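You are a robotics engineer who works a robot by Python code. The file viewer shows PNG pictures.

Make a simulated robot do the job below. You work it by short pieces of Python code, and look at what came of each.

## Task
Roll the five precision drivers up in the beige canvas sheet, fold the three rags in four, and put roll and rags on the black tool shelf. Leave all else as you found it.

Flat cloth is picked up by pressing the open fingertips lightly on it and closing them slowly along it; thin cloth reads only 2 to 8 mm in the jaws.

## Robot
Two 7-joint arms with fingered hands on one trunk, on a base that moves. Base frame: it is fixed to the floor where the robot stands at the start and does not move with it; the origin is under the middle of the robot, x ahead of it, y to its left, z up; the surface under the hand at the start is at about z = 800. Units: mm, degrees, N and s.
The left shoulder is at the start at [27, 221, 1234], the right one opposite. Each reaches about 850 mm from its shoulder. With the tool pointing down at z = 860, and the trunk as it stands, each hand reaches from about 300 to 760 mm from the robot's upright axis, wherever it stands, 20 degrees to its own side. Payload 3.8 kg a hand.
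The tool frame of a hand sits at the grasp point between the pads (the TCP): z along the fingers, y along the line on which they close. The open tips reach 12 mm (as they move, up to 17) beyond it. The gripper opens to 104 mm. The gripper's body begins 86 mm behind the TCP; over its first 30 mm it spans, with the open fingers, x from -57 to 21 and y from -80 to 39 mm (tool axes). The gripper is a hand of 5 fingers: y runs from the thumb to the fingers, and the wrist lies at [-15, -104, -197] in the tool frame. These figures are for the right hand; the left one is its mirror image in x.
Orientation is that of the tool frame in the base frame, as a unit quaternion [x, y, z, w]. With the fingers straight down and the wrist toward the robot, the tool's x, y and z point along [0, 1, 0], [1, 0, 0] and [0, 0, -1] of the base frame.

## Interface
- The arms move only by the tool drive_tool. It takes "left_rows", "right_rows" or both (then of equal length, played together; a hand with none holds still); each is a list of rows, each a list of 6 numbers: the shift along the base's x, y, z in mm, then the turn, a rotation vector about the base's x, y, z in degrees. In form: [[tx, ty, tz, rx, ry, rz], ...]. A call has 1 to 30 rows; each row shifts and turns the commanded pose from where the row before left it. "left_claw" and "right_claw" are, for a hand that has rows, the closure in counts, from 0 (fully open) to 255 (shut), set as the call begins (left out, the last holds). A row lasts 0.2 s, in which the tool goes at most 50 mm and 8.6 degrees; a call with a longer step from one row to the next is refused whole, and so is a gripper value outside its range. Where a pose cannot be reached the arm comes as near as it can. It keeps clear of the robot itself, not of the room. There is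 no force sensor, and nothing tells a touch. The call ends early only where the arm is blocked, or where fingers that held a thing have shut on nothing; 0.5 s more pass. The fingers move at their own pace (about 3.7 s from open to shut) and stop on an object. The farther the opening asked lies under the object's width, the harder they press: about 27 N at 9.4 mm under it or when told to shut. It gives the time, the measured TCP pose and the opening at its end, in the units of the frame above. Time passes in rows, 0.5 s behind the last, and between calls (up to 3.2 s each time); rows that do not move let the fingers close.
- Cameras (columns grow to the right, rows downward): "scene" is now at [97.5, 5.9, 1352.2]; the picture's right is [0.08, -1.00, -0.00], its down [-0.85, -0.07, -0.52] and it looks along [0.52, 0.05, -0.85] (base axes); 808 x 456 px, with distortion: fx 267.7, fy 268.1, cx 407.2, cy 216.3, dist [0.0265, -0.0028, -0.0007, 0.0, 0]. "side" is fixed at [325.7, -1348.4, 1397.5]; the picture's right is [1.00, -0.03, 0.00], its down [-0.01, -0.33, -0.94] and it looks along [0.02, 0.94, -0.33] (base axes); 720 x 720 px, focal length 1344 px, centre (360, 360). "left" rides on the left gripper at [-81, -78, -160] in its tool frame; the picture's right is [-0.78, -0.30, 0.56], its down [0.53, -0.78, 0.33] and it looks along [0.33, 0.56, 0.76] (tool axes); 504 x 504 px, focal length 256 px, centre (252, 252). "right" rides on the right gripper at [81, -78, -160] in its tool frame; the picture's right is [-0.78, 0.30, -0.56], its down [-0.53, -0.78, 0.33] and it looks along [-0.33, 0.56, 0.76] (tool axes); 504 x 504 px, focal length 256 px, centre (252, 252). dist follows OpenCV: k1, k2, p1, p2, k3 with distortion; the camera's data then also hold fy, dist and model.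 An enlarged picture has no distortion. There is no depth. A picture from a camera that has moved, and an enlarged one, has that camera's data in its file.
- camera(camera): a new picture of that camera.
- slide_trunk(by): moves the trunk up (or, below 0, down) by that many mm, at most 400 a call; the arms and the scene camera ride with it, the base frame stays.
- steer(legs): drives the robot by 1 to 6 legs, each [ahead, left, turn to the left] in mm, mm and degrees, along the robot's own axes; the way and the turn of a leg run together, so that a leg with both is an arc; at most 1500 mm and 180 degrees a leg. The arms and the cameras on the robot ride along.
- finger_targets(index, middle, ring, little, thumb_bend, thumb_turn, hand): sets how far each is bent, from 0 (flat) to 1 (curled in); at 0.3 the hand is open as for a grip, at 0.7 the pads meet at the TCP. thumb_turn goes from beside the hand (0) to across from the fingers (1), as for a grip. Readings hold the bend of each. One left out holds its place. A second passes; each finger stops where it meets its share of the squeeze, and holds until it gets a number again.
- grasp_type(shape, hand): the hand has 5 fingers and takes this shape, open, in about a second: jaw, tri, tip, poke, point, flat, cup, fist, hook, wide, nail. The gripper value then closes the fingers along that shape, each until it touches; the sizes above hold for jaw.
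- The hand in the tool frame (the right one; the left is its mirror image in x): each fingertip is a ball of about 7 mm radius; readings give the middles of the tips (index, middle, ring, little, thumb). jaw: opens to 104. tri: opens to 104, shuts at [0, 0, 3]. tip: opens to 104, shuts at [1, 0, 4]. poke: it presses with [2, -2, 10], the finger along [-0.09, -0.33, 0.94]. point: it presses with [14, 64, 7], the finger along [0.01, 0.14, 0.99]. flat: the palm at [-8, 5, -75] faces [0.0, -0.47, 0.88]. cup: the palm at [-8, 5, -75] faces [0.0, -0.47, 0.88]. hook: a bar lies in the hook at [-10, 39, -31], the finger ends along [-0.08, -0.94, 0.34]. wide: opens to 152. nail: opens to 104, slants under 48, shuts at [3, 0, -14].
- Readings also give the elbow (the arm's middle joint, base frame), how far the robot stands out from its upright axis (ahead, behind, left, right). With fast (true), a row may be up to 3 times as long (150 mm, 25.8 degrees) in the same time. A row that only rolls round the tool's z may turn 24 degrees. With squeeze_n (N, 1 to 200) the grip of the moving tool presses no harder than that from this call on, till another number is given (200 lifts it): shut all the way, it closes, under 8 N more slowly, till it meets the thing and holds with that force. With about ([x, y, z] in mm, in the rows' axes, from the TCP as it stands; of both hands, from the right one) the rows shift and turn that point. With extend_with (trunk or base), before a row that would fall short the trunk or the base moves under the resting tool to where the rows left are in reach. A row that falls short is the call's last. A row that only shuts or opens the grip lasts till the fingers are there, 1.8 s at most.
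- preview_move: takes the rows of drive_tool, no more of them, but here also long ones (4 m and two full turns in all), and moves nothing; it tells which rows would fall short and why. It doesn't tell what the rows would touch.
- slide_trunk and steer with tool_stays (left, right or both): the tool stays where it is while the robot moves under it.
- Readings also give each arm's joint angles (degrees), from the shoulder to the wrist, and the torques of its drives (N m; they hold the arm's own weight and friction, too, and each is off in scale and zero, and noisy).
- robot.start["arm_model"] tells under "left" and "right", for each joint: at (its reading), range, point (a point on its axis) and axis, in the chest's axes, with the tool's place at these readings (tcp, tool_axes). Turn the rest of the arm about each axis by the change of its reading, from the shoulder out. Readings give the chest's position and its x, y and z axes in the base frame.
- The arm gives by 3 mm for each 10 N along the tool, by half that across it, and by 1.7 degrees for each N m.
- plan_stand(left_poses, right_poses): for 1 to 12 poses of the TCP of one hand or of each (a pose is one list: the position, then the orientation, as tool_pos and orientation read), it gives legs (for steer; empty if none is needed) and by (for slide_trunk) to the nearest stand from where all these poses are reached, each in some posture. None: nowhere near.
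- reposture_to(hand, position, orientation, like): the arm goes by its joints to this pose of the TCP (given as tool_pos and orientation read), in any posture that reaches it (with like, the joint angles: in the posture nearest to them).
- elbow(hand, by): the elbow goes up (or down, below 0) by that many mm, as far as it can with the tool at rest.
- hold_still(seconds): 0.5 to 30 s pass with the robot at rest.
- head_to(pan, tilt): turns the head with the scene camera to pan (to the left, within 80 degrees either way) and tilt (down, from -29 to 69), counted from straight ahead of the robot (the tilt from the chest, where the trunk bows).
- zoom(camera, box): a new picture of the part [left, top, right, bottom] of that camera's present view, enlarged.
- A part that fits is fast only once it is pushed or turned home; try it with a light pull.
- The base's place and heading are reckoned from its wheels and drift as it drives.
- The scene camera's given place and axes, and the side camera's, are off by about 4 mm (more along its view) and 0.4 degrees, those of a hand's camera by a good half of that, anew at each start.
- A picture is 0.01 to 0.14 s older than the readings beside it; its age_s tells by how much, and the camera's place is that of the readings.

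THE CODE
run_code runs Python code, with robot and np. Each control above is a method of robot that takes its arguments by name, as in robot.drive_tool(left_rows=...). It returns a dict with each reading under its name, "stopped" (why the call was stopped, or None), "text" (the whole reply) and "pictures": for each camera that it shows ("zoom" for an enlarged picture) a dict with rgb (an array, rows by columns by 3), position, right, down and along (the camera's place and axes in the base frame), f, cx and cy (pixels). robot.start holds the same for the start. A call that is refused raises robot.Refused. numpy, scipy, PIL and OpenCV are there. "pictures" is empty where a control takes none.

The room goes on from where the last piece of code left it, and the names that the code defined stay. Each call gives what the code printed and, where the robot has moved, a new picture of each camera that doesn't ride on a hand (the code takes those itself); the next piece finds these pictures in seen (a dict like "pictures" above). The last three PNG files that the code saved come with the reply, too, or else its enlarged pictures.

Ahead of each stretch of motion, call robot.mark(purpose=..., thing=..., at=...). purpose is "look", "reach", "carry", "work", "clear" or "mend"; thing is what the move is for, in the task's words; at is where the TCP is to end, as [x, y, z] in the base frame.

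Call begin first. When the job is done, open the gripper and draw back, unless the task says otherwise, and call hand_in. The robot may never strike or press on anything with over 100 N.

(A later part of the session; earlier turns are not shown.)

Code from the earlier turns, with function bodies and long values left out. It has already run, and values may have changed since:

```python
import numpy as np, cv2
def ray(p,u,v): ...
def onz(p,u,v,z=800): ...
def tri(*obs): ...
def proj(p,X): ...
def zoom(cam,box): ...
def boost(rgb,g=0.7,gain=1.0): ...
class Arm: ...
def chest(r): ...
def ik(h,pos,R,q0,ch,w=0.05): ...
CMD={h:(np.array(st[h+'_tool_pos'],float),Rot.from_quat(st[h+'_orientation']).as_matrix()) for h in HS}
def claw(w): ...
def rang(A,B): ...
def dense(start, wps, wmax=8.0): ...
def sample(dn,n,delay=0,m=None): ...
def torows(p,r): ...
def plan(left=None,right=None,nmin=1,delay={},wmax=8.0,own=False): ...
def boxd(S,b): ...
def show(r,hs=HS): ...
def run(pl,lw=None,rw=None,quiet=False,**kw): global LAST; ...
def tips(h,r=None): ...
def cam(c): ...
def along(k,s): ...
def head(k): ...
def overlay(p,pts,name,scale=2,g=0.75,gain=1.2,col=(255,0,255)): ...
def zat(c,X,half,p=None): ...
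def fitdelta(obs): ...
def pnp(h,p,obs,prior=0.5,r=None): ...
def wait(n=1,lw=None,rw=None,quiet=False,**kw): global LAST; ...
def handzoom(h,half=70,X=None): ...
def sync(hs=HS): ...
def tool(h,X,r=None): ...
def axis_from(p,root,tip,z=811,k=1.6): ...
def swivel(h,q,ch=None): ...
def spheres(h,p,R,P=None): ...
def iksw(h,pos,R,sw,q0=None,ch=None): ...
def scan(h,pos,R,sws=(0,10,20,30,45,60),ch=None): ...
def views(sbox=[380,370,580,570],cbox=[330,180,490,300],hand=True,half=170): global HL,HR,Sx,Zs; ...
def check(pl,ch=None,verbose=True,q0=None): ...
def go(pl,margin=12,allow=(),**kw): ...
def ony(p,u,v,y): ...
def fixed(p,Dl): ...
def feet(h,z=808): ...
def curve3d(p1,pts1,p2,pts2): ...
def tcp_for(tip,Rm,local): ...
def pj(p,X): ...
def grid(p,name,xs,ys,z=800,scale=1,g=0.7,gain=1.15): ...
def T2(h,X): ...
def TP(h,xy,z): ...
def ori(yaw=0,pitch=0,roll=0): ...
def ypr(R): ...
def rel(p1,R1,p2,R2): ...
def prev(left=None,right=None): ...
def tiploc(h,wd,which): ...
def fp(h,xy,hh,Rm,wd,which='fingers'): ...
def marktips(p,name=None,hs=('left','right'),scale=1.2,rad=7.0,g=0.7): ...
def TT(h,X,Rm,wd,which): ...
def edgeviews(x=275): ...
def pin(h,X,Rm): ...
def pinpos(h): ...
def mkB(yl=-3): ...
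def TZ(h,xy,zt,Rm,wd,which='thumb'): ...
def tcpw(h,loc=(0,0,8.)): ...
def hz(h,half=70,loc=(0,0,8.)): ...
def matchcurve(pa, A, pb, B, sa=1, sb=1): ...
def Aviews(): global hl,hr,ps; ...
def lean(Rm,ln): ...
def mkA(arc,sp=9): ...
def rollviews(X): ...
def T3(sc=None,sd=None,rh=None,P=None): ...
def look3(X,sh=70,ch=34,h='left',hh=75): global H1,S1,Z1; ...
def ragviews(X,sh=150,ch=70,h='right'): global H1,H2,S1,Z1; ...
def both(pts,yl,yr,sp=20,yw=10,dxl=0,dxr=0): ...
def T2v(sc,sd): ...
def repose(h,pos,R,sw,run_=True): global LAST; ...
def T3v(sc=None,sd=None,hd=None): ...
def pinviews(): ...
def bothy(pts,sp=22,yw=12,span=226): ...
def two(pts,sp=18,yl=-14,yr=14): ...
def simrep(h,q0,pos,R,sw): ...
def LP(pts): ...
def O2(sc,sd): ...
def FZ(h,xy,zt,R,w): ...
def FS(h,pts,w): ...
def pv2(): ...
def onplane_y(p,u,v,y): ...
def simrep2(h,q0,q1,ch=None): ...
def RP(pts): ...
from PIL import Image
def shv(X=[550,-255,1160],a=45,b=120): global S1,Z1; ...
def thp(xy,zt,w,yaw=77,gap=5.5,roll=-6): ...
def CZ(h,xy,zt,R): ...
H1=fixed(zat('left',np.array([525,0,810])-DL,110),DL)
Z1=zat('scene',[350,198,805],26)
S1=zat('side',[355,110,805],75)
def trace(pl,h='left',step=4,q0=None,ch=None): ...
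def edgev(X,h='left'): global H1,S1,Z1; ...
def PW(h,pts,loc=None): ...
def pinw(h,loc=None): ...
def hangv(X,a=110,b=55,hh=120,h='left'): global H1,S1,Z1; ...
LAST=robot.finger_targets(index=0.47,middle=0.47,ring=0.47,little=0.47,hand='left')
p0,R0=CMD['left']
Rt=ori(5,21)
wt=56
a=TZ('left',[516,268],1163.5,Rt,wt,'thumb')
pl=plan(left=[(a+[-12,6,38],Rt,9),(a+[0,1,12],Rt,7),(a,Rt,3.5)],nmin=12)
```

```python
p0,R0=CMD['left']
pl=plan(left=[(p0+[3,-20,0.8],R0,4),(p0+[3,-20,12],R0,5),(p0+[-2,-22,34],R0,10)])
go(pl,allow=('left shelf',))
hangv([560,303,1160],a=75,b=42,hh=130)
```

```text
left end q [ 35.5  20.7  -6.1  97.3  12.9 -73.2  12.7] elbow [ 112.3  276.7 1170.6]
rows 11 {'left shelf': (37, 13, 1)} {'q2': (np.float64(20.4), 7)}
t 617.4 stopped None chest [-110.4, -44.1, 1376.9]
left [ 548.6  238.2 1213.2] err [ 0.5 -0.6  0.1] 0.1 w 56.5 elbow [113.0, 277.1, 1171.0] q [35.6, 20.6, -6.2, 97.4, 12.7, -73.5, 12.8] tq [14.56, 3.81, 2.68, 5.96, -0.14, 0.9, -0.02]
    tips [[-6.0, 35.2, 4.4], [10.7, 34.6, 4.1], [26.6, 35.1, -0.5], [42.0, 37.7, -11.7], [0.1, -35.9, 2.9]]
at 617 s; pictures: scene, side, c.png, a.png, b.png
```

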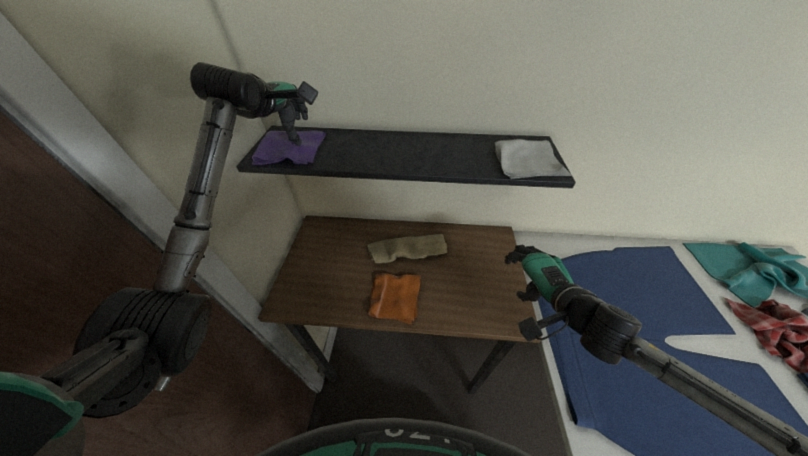

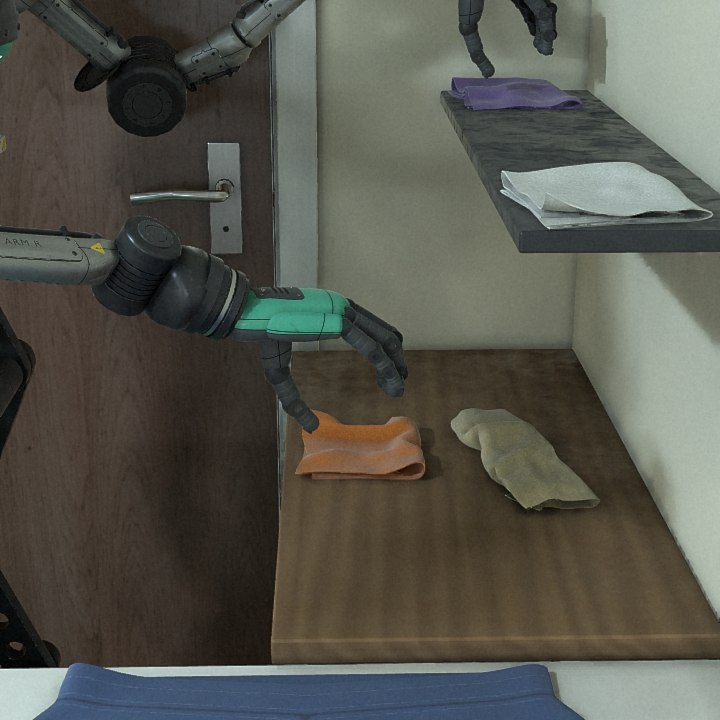

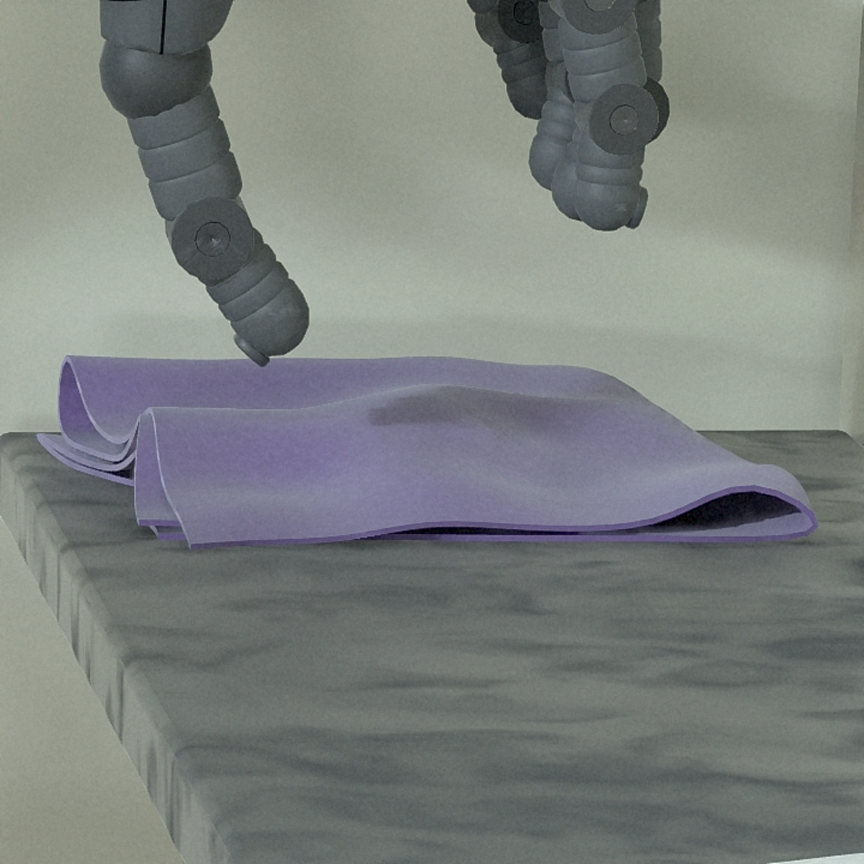

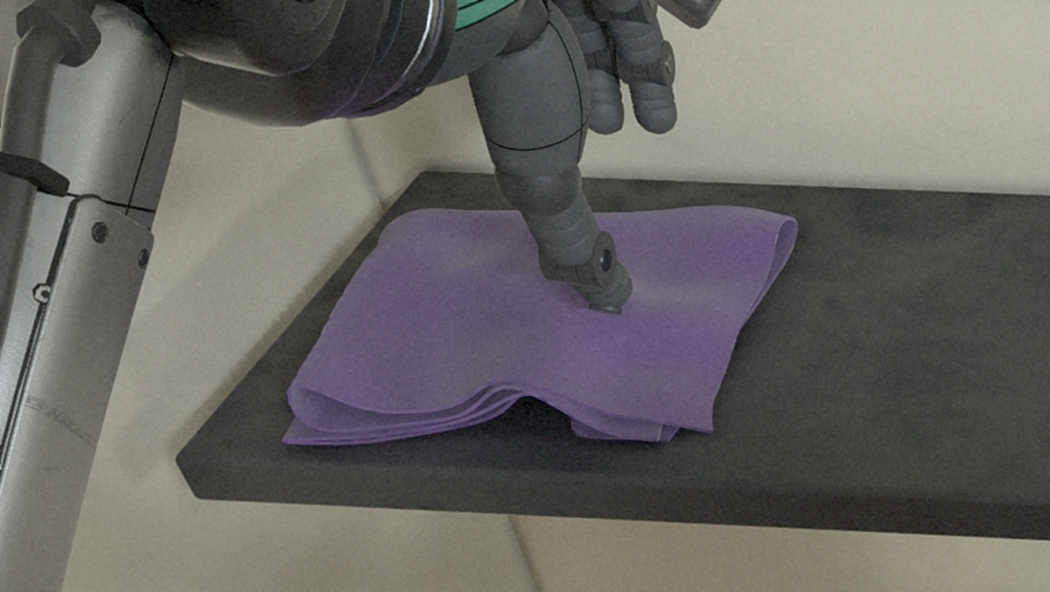

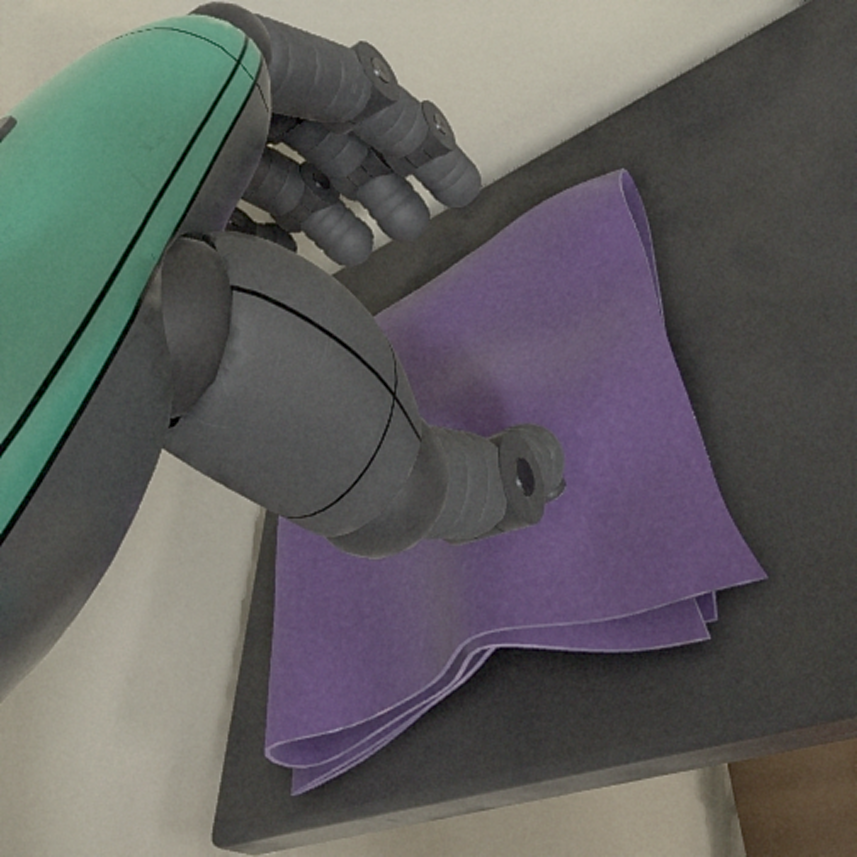

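```python
Rt=ori(8,1.5)
c1=CZ('left',[553,288],1164,Rt)
robot.mark(purpose='work',thing='purple rag: press it flat',at=[float(v) for v in c1+[2,13,0]])
pl=plan(left=[(c1+[0,-6,34],ori(8,5),9),(c1+[0,0,12],Rt,7),(c1,Rt,3.5)])
go(pl,lw=76,allow=('left shelf',))
print(tips('left'))
hangv([560,303,1160],a=75,b=42,hh=130)
```

```text
left end q [ 47.1  20.8  -7.2  76.5  16.7 -83.8   8.6] elbow [ 150.7  277.  1211.8]
rows 12 {'left shelf': (33, 0, 12)} {'q2': (np.float64(20.7), 0)}
t 620.0 stopped None chest [-110.7, -44.3, 1376.9]
left [ 555.8  277.5 1170.5] err [ 1.4 -0.5  3.1] 0.3 w 76.8 elbow [151.8, 277.0, 1213.9] q [47.7, 20.8, -7.4, 76.2, 16.5, -84.0, 8.5] tq [14.05, 2.91, 1.67, 4.66, -0.04, 0.29, -0.13]
    tips [[-5.9, 44.2, 4.4], [11.0, 44.9, 4.3], [26.1, 45.4, 0.3], [42.6, 46.7, -14.1], [-0.2, -46.2, 3.1]]
[[ 600.5  277.7 1167.3]
 [ 598.9  294.6 1167.5]
 [ 597.2  309.6 1171.6]
 [ 595.8  326.  1186.1]
 [ 510.2  271.  1166.1]]
at 620 s; pictures: scene, side, c.png, a.png, b.png
```

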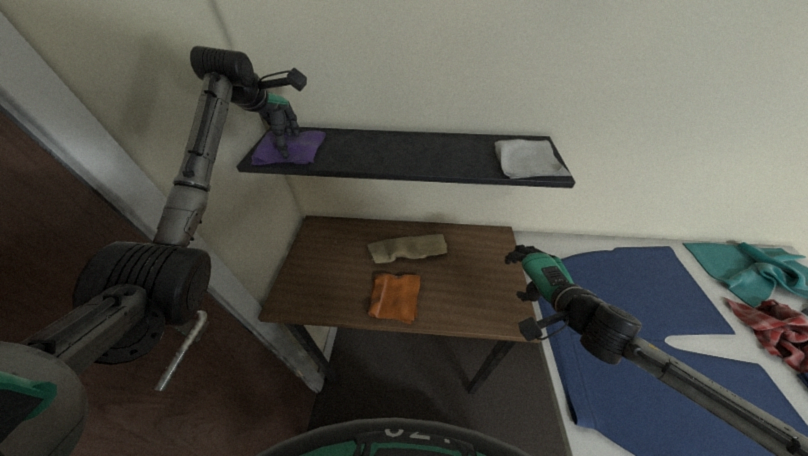

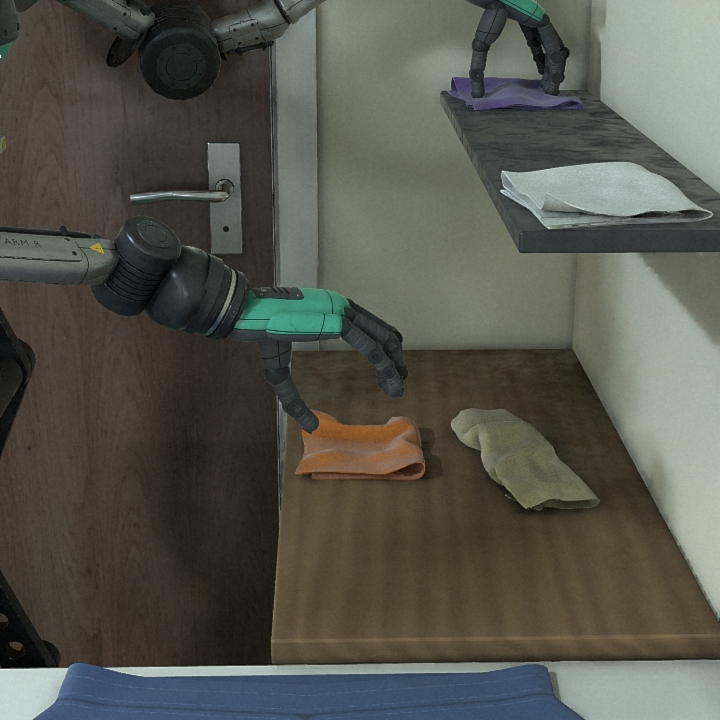

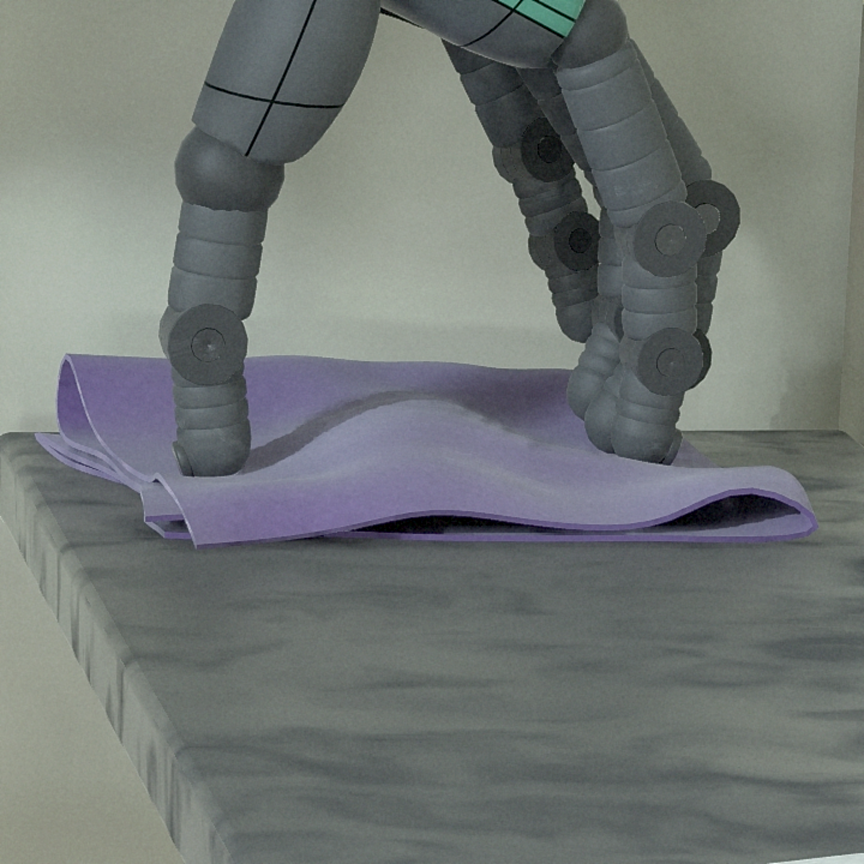

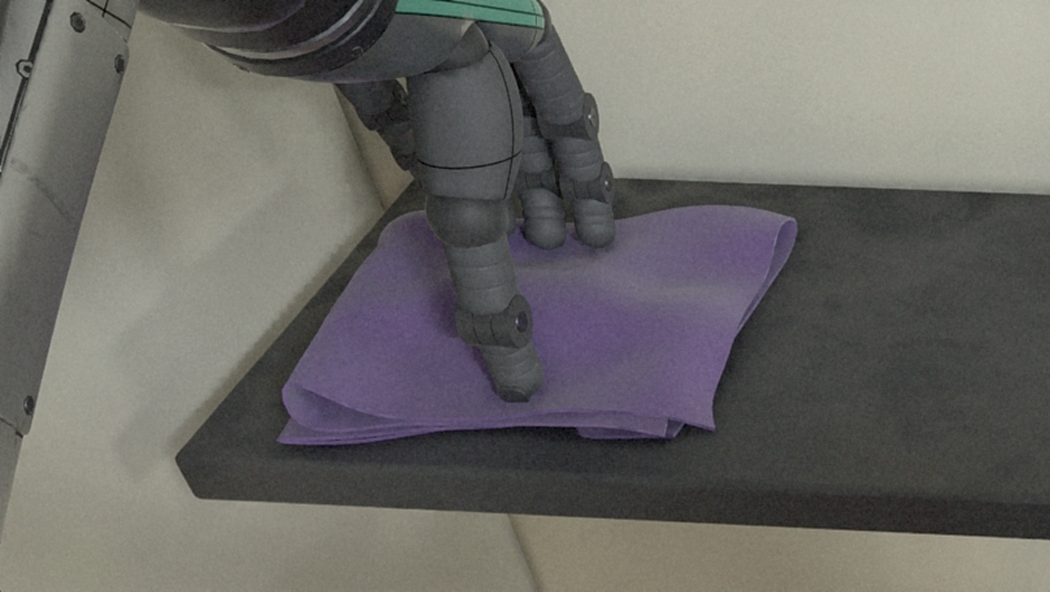

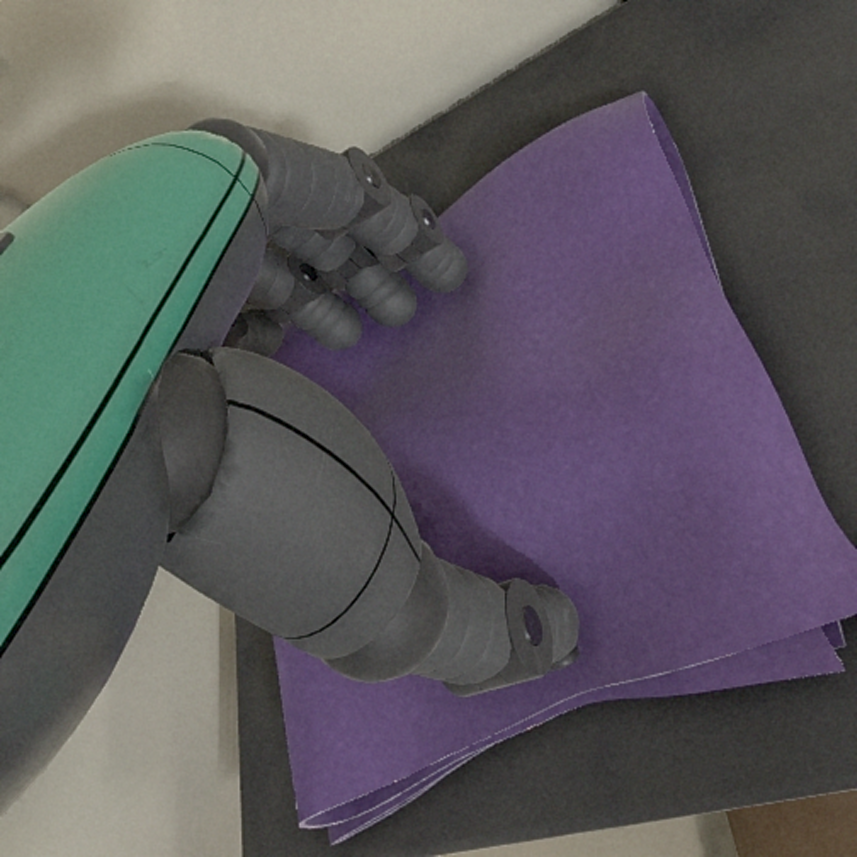

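```python
p0,R0=CMD['left']
Rt=ori(5,1.5)
pl=plan(left=[(p0+[4,12,0.4],Rt,3.5),(p0+[4,12,12],Rt,5),(p0+[-4,4,40],ori(5,5),14)])
go(pl,allow=('left shelf',))
YO=-3;WO=40
Lw=[(np.array([480,240,1222.]),ori(5,16),30),(np.array([395,160,1200.]),ori(2,26),38),(np.array([345,80,1060.]),ori(-2,22),42)]+FS('left',[((337,42),880,YO,8,36),((335,38),836,YO,6,16),((335,38),821,YO,6,7),((335,38),814.2,YO,6,3)],WO)
robot.mark(purpose='reach',thing='orange rag',at=[float(v) for v in Lw[-1][0]])
pl=plan(left=Lw)
go(pl,lw=WO,allow=('left table',))
print(tips('left'))
edgev([315,38,802])
marktips(zat('scene',[560,303,1160],42),'c.png',scale=1.3,hs=())
```

```text
left end q [ 48.   22.3  -5.6  80.8  19.4 -85.5   5.7] elbow [ 150.8  284.8 1217.5]
rows 10 {'left shelf': (33, 0, 1), 'left leftwall': (44, 16, 9)} {'q2': (np.float64(20.8), 0)}
t 622.4 stopped None chest [-110.4, -44.1, 1376.9]
left [ 550.6  281.6 1207.3] err [ 0.2 -0.4 -0.1] 0.2 w 75.5 elbow [152.0, 285.0, 1217.9] q [48.2, 22.3, -5.8, 80.7, 19.3, -85.8, 5.8] tq [16.53, 3.41, 2.37, 5.62, -0.04, 0.69, -0.05]
    tips [[-5.9, 44.2, 4.4], [11.0, 44.9, 4.3], [26.1, 45.4, 0.3], [42.6, 46.7, -14.1], [-0.5, -44.6, 2.3]]
left end q [ -9.4   8.2 -29.   92.3 -23.8 -43.4  39.9] elbow [ -92.3  204.3 1085.7]
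rows 24 {'left leftwall': (40, 16, 2)} {'q2': (np.float64(8.2), 24)}
t 627.5 stopped None chest [-111.6, -43.9, 1377.0]
left [309.8  25.8 819.3] err [ 1.2 -1.2  4.2] 0.1 w 40.6 elbow [-74.8, 228.0, 1088.1] q [-5.8, 13.4, -35.0, 92.8, -22.6, -46.3, 46.9] tq [3.4, -0.15, 0.21, 3.32, 0.01, 0.05, -0.1]
    tips [[-6.0, 26.7, 4.2], [11.0, 26.4, 4.4], [26.9, 28.2, -0.1], [42.6, 29.7, -12.2], [1.4, -28.0, 2.9]]
[[336.4  18.4 817.9]
 [337.   35.4 817.6]
 [339.2  51.2 822.3]
 [340.2  66.9 834.4]
 [282.4  28.6 813.5]]
at 628 s; pictures: scene, side, a.png, b.png, c.png
```

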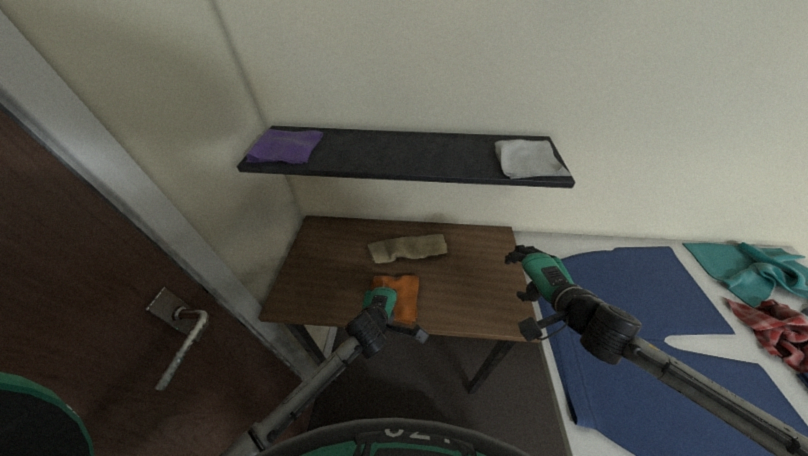

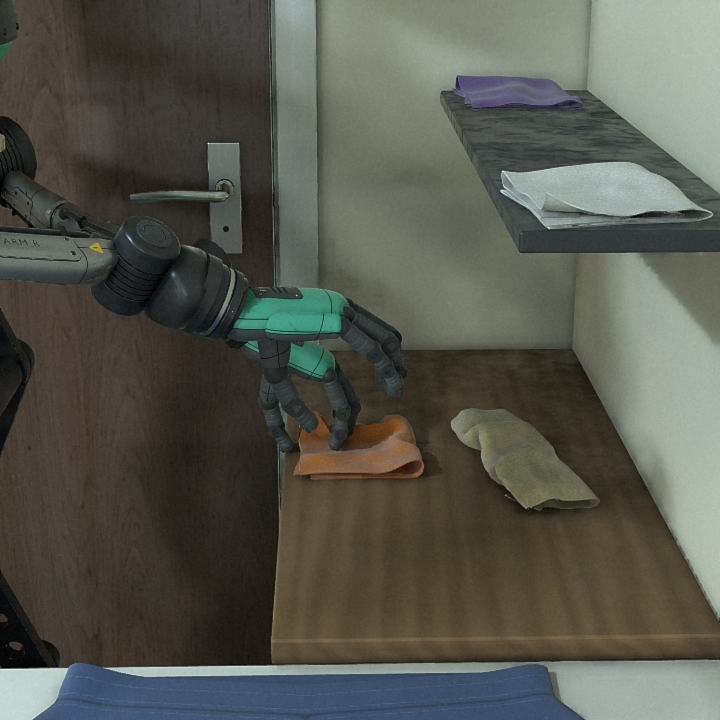

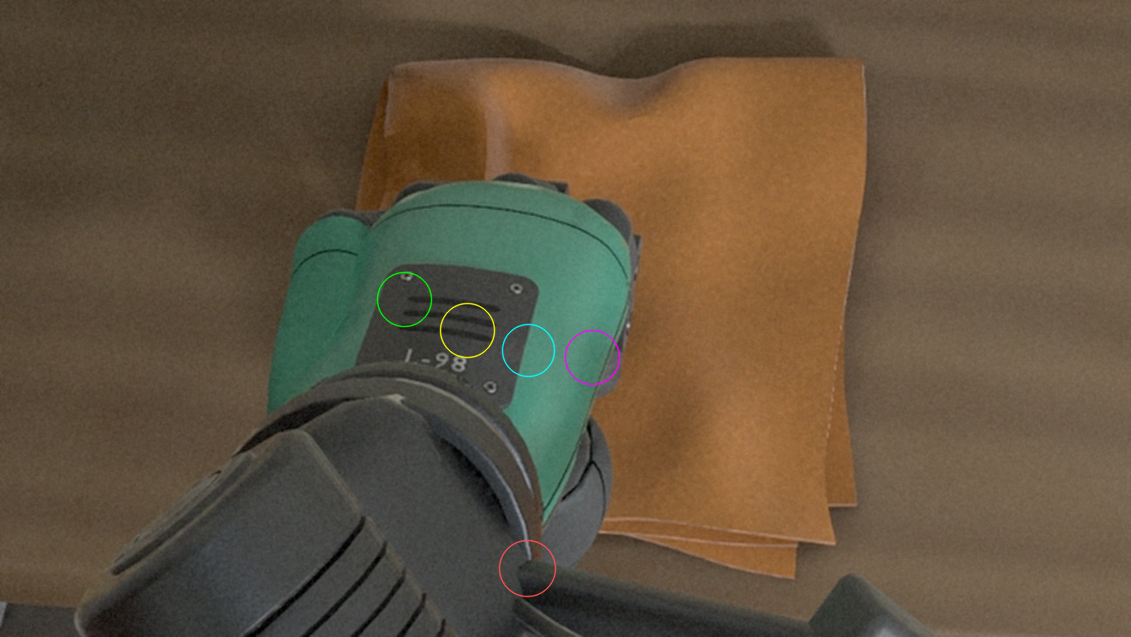

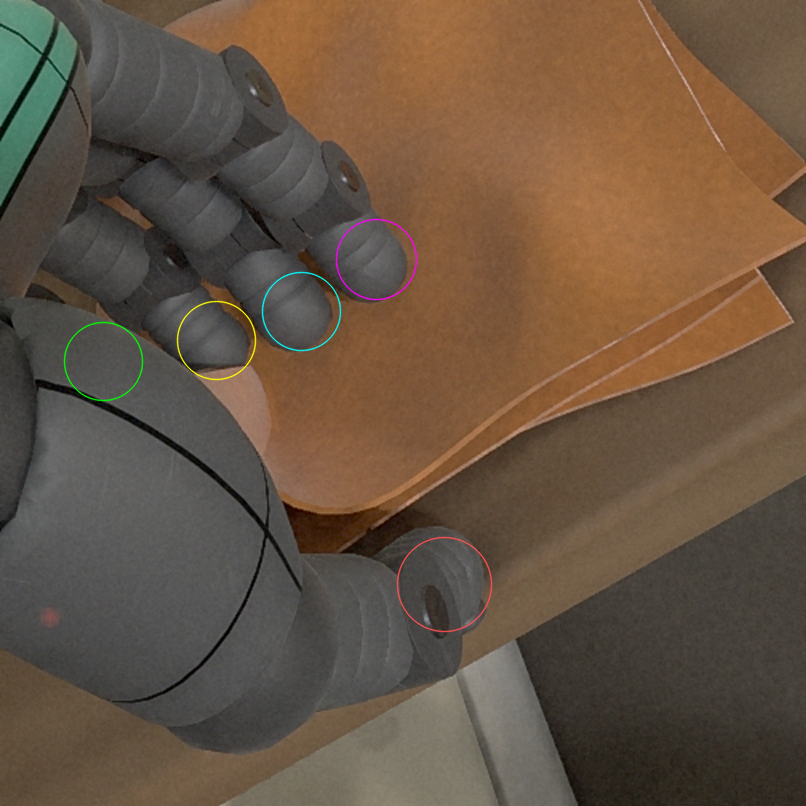

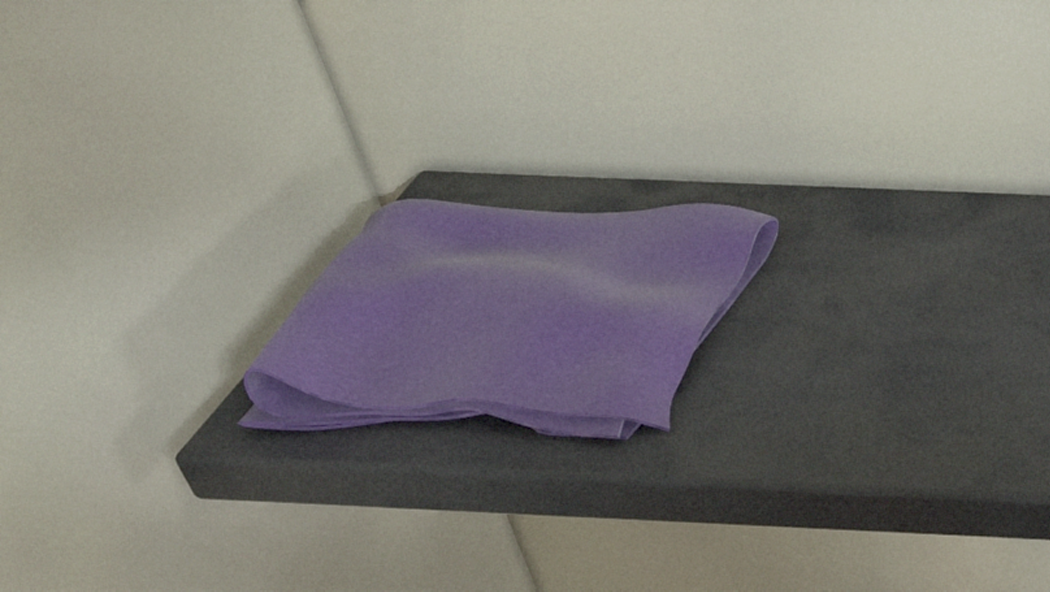

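```python
W_=FS('left',[((333,38),815.6,YO,5,2.5),((315,38),815.6,YO,10,5),((298,38),815.5,YO,28,5),((281,38),815.4,YO,53,4.5)],WO)
robot.mark(purpose='work',thing='orange rag: slide its open end over the table edge',at=[float(v) for v in W_[-1][0]])
pl=plan(left=W_)
go(pl,allow=('left table',))
print(tips('left'))
edgev([280,38,802])
```

```text
left end q [  -5.4   12.8  -55.2   57.7 -116.7  -63.6  143.2] elbow [ -81.9  218.3 1086.8]
rows 13 {} {'q2': (np.float64(10.7), 8)}
left hand would fall short: row 12, 13 (row 12: the arm would meet the robot's body; short by 4.0 mm and 8.0 degrees; the last pose is in reach with the trunk moved by -250.0 mm; with extend_with the robot looks for a place from which the rows are in reach)
left fingertips at the last pose, as now bent (base frame): [[283.0, 19.0, 815.0], [284.0, 36.0, 815.0], [282.0, 52.0, 818.0], [274.0, 69.0, 827.0], [249.0, 28.0, 772.0]]
NOT RUN: ['preview']
Traceback (most recent call last):
  File "code317", line 4, in <module>
    go(pl,allow=('left table',))
    ~~^^^^^^^^^^^^^^^^^^^^^^^^^^
  File "code47", line 31, in go
    if bad: print('NOT RUN:',bad);raise SystemExit
                                  ^^^^^^^^^^^^^^^^
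SystemExit
at 628 s; pictures: scene, side
```

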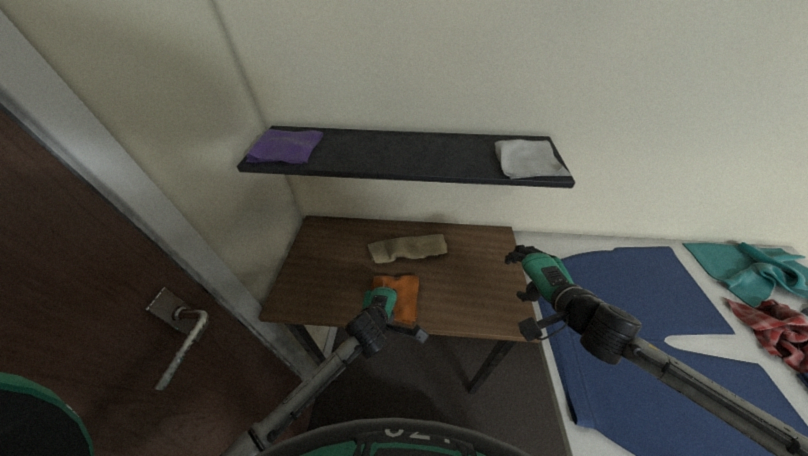

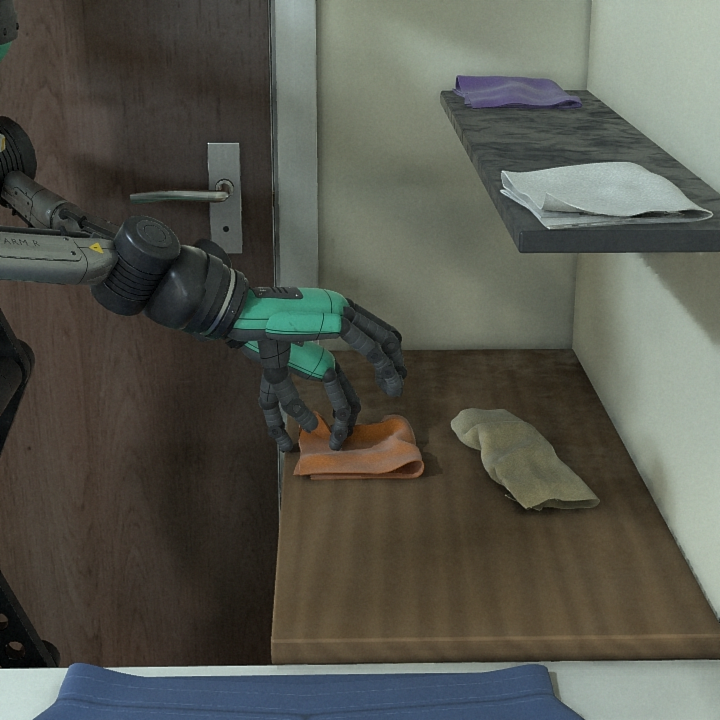

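```python
YQ=125
W_=FS('left',[((335,42),815.6,YO,4,3),((326,80),815.4,YO,5,10),((312,112),815.0,YO,12,9),((298,123),814.8,YO,28,6),((281,YQ),814.6,YO,52,4.5)],WO)
robot.mark(purpose='work',thing='orange rag: slide its open end over the table edge',at=[float(v) for v in W_[-1][0]])
pl=plan(left=W_)
go(pl,allow=('left table',))
print(tips('left'))
edgev([280,YQ,802])
```

```text
left end q [ -11.2   21.8  -45.7   64.5 -122.4  -58.1  150.8] elbow [-105.3  266.1 1099.6]
rows 17 {} {'q2': (np.float64(11.3), 12)}
left hand would fall short: row 16, 17 (row 16: the arm would meet the robot's body; short by 4.0 mm and 8.0 degrees; the last pose is in reach with the trunk moved by -100.0 mm; with extend_with the robot looks for a place from which the rows are in reach)
left fingertips at the last pose, as now bent (base frame): [[283.0, 106.0, 815.0], [283.0, 123.0, 815.0], [282.0, 140.0, 818.0], [274.0, 156.0, 827.0], [248.0, 115.0, 772.0]]
NOT RUN: ['preview']
Traceback (most recent call last):
  File "code318", line 5, in <module>
    go(pl,allow=('left table',))
    ~~^^^^^^^^^^^^^^^^^^^^^^^^^^
  File "code47", line 31, in go
    if bad: print('NOT RUN:',bad);raise SystemExit
                                  ^^^^^^^^^^^^^^^^
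SystemExit
at 628 s; pictures: scene, side
```

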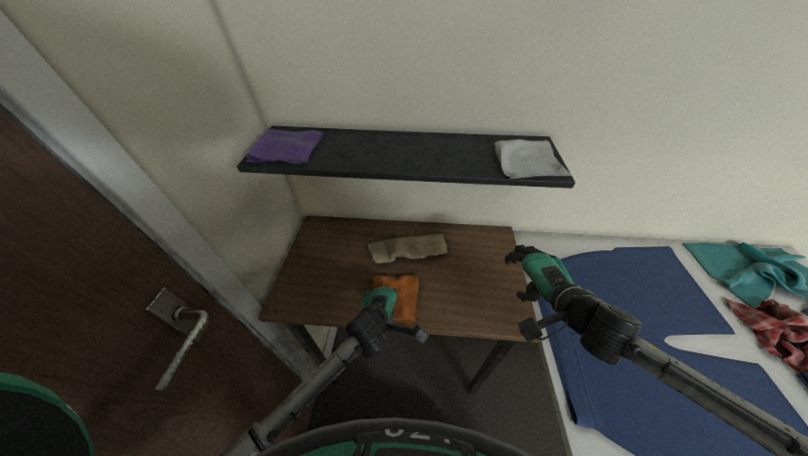

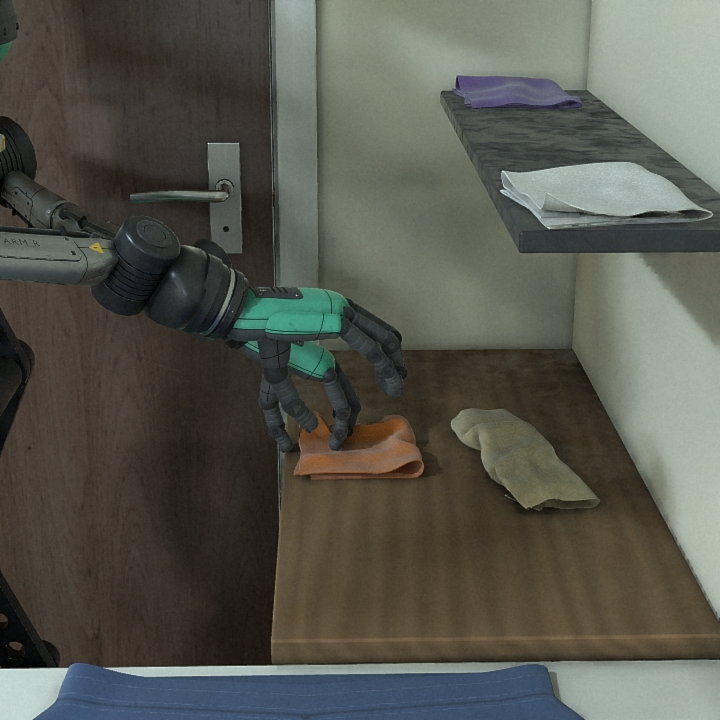

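```python
def mk(YQ,pf): return FS('left',[((335,42),815.6,YO,4,3),((326,38+(YQ-38)*.48),815.4,YO,5,12),((312,YQ-14),815.0,YO,12,11),((298,YQ-2),814.8,YO,28,6),((281,YQ),814.6,YO,pf,4.5)],WO)
for YQ,pf in [(38,42),(90,42),(125,44),(150,46),(150,52),(175,52)]:
    pl=plan(left=mk(YQ,pf))
    print(YQ,pf,robot.preview_move(left_rows=torows(*pl['left']))['text'][:140].replace('\n',' '))
```

```text
38 42 every row is in reach left fingertips at the last pose, as now bent (base frame): [[282.0, 19.0, 814.0], [283.0, 36.0, 814.0], [282.0, 52.0,
90 42 every row is in reach left fingertips at the last pose, as now bent (base frame): [[283.0, 71.0, 814.0], [283.0, 88.0, 814.0], [282.0, 104.0
125 44 every row is in reach left fingertips at the last pose, as now bent (base frame): [[283.0, 106.0, 814.0], [283.0, 123.0, 814.0], [282.0, 139
150 46 every row is in reach left fingertips at the last pose, as now bent (base frame): [[283.0, 131.0, 814.0], [283.0, 148.0, 814.0], [282.0, 164
150 52 every row is in reach left fingertips at the last pose, as now bent (base frame): [[283.0, 131.0, 814.0], [284.0, 148.0, 814.0], [282.0, 164
175 52 every row is in reach left fingertips at the last pose, as now bent (base frame): [[283.0, 156.0, 814.0], [284.0, 173.0, 814.0], [282.0, 189
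at 628 s; pictures: scene, side
```

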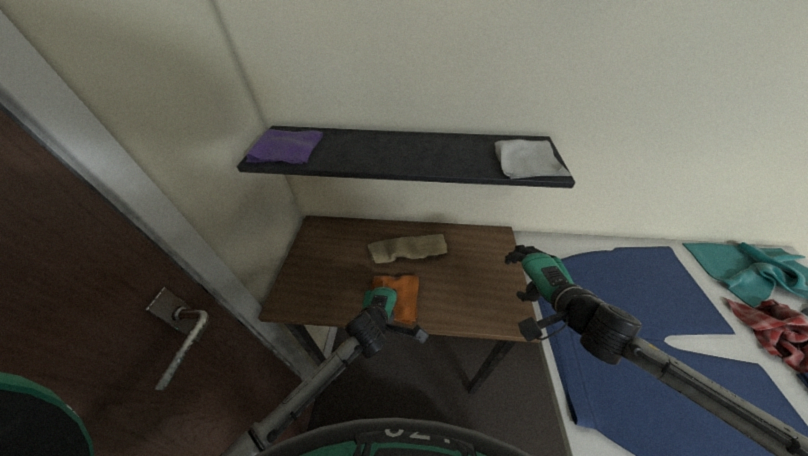

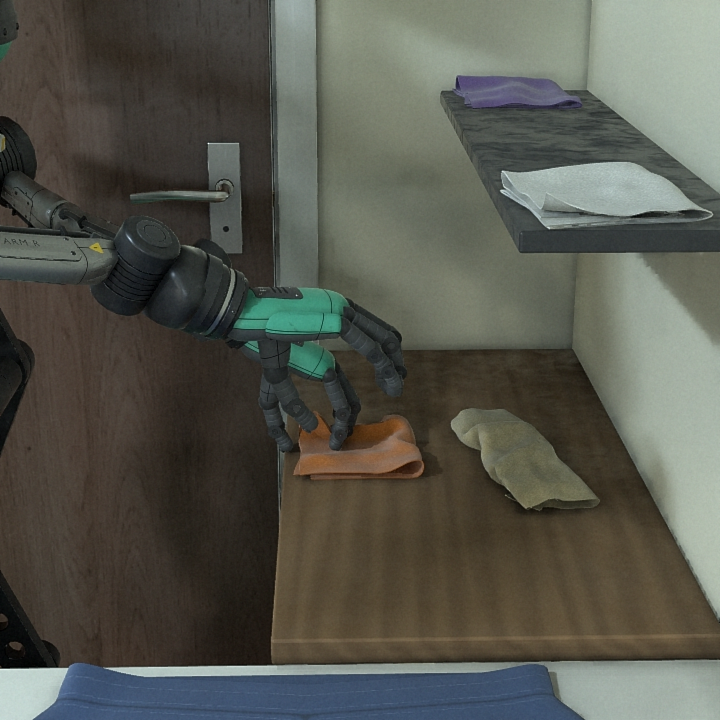

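```python
YQ=155
W_=mk(YQ,51)
robot.mark(purpose='work',thing='orange rag: slide its open end over the table edge',at=[float(v) for v in W_[-1][0]])
pl=plan(left=W_)
go(pl,allow=('left table',))
print(tips('left'))
edgev([280,YQ,802])
```

```text
left end q [-20.6 -15.1  21.   66.6 -37.5  49.4  18.9] elbow [-145.9  111.3 1101.1]
rows 18 {'left leftwall': (39, 16, 11)} {'q2': (np.float64(-15.4), 17)}
STOPPED time: 630.8
left_tool_pos: [292.5, 113.3, 815.2]
left_orientation: [0.723, 0.685, 0.058, 0.058]
left_grip_width: 39.4
left_shape: jaw
left_bend: [0.55, 0.55, 0.54, 0.55, 0.55, 1.0]
left_fingertips: [[-6.0, 26.7, 4.2], [11.0, 26.4, 4.4], [26.9, 28.2, -0.1], [42.6, 29.7, -12.2], [0.6, -26.7, 3.6]]
left_joint angles: [-2.5, 37.6, -46.8, 98.9, -22.4, -42.1, 70.0]
left_joint torques: [5.21, 3.66, 3.57, 5.49, -0.41, 0.09, -0.06]
left_elbow: [-61.1, 338.1, 1131.7]
right_tool_pos: [345.7, -260.4, 979.6]
right_orientation: [0.601, 0.769, 0.171, 0.134]
right_grip_width: 59.4
right_shape: jaw
right_bend: [0.47, 0.47, 0.47, 0.47, 0.47, 1.0]
right_fingertips: [[5.3, 37.3, 3.5], [-11.2, 37.3, 4.5], [-27.9, 36.6, -0.1], [-43.1, 39.2, -12.8], [0.1, -38.2, 3.1]]
right_joint angles: [-9.8, 59.1, -28.9, 119.6, -13.7, -29.0, 66.0]
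right_joint torques: [6.81, 6.5, 6.95, 5.43, -0.33, 0.6, 0.01]
right_elbow: [-73.1, -508.0, 1213.2]
left joints allow a turn about the tool's z of: [330.0, -90.0]
trunk travel left (down, up): [-447.0, 9.0]
robot x, y, heading: [-77.4, -45.9, -0.1]
stands out: [480.0, 370.0, 460.0, 540.0]
chest position: [-110.5, -44.2, 1377.0]
chest axes: [[1.0, -0.0013, -0.0005], [0.0013, 1.0, 0.0002], [0.0005, -0.0002, 1.0]]
head pan, tilt: [4.6, 46.1]
stopped in row 11 (left hand): the arm was blocked; the commanded pose is now the measured one
t 630.8 stopped stopped in row 11 (left hand): the arm was blocked; the commanded pose is now the measured one chest [-110.5, -44.2, 1377.0]
left [292.5 113.3 815.2] err [ 30.4 -30.3  19.7] 41.6 w 39.4 elbow [-61.1, 338.1, 1131.7] q [-2.5, 37.6, -46.8, 98.9, -22.4, -42.1, 70.0] tq [5.21, 3.66, 3.57, 5.49, -0.41, 0.09, -0.06]
    tips [[-6.0, 26.7, 4.2], [11.0, 26.4, 4.4], [26.9, 28.2, -0.1], [42.6, 29.7, -12.2], [0.6, -26.7, 3.6]]
Traceback (most recent call last):
  File "code320", line 5, in <module>
    go(pl,allow=('left table',))
    ~~^^^^^^^^^^^^^^^^^^^^^^^^^^
  File "code47", line 33, in go
    if r['stopped']: sync(list(pl));raise SystemExit
                                    ^^^^^^^^^^^^^^^^
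SystemExit
at 631 s; pictures: scene, side
```

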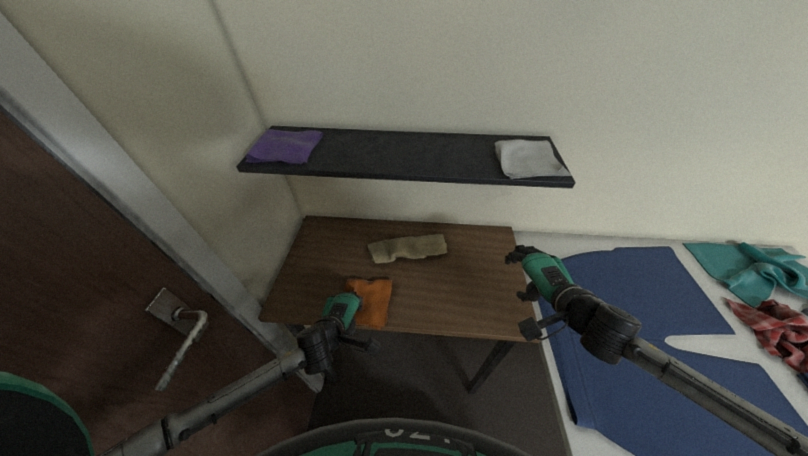

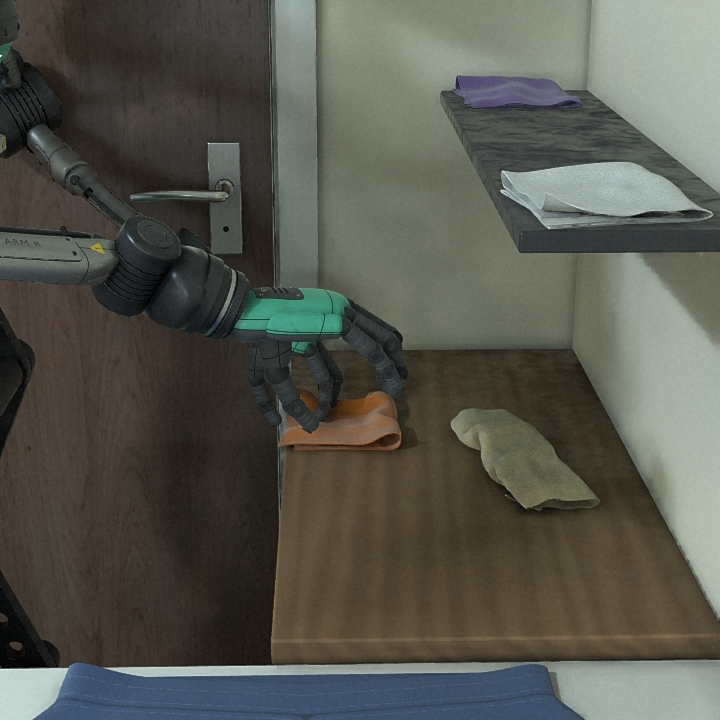

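```python
robot.mark(purpose='mend',thing='left elbow clear of the door',at=[float(v) for v in LAST['left_tool_pos']])
print(swivel('left',np.array(LAST['left_joint angles'])))
LAST=robot.elbow(hand='left',by=-42);sync(['left'])
print(LAST['stopped'],swivel('left',np.array(LAST['left_joint angles'])),LAST['left_joint angles'],tips('left'))
edgev([300,125,802])
a=Image.fromarray(robot.start['pictures']['side']['rgb']).crop((100,100,340,400)).resize((600,750));b=Image.fromarray(cam('side')['rgb']).crop((100,100,340,400)).resize((600,750))
W=Image.new('RGB',(1200,750));W.paste(a,(0,0));W.paste(b,(600,0));W.save('c.png')
```

```text
(np.float64(48.1), 449, array([ -60.6,  338. , 1132.1]))
None (np.float64(2.4), 449, array([-148.1,  199.8, 1095.8])) [-21.1, 5.7, -11.2, 98.8, -11.9, -31.6, 17.5] [[319.1 105.9 815.9]
 [319.7 122.9 815.8]
 [321.6 138.6 820.6]
 [321.9 154.3 832.9]
 [266.7 115.3 807.8]]
at 632 s; pictures: scene, side, a.png, b.png, c.png
```

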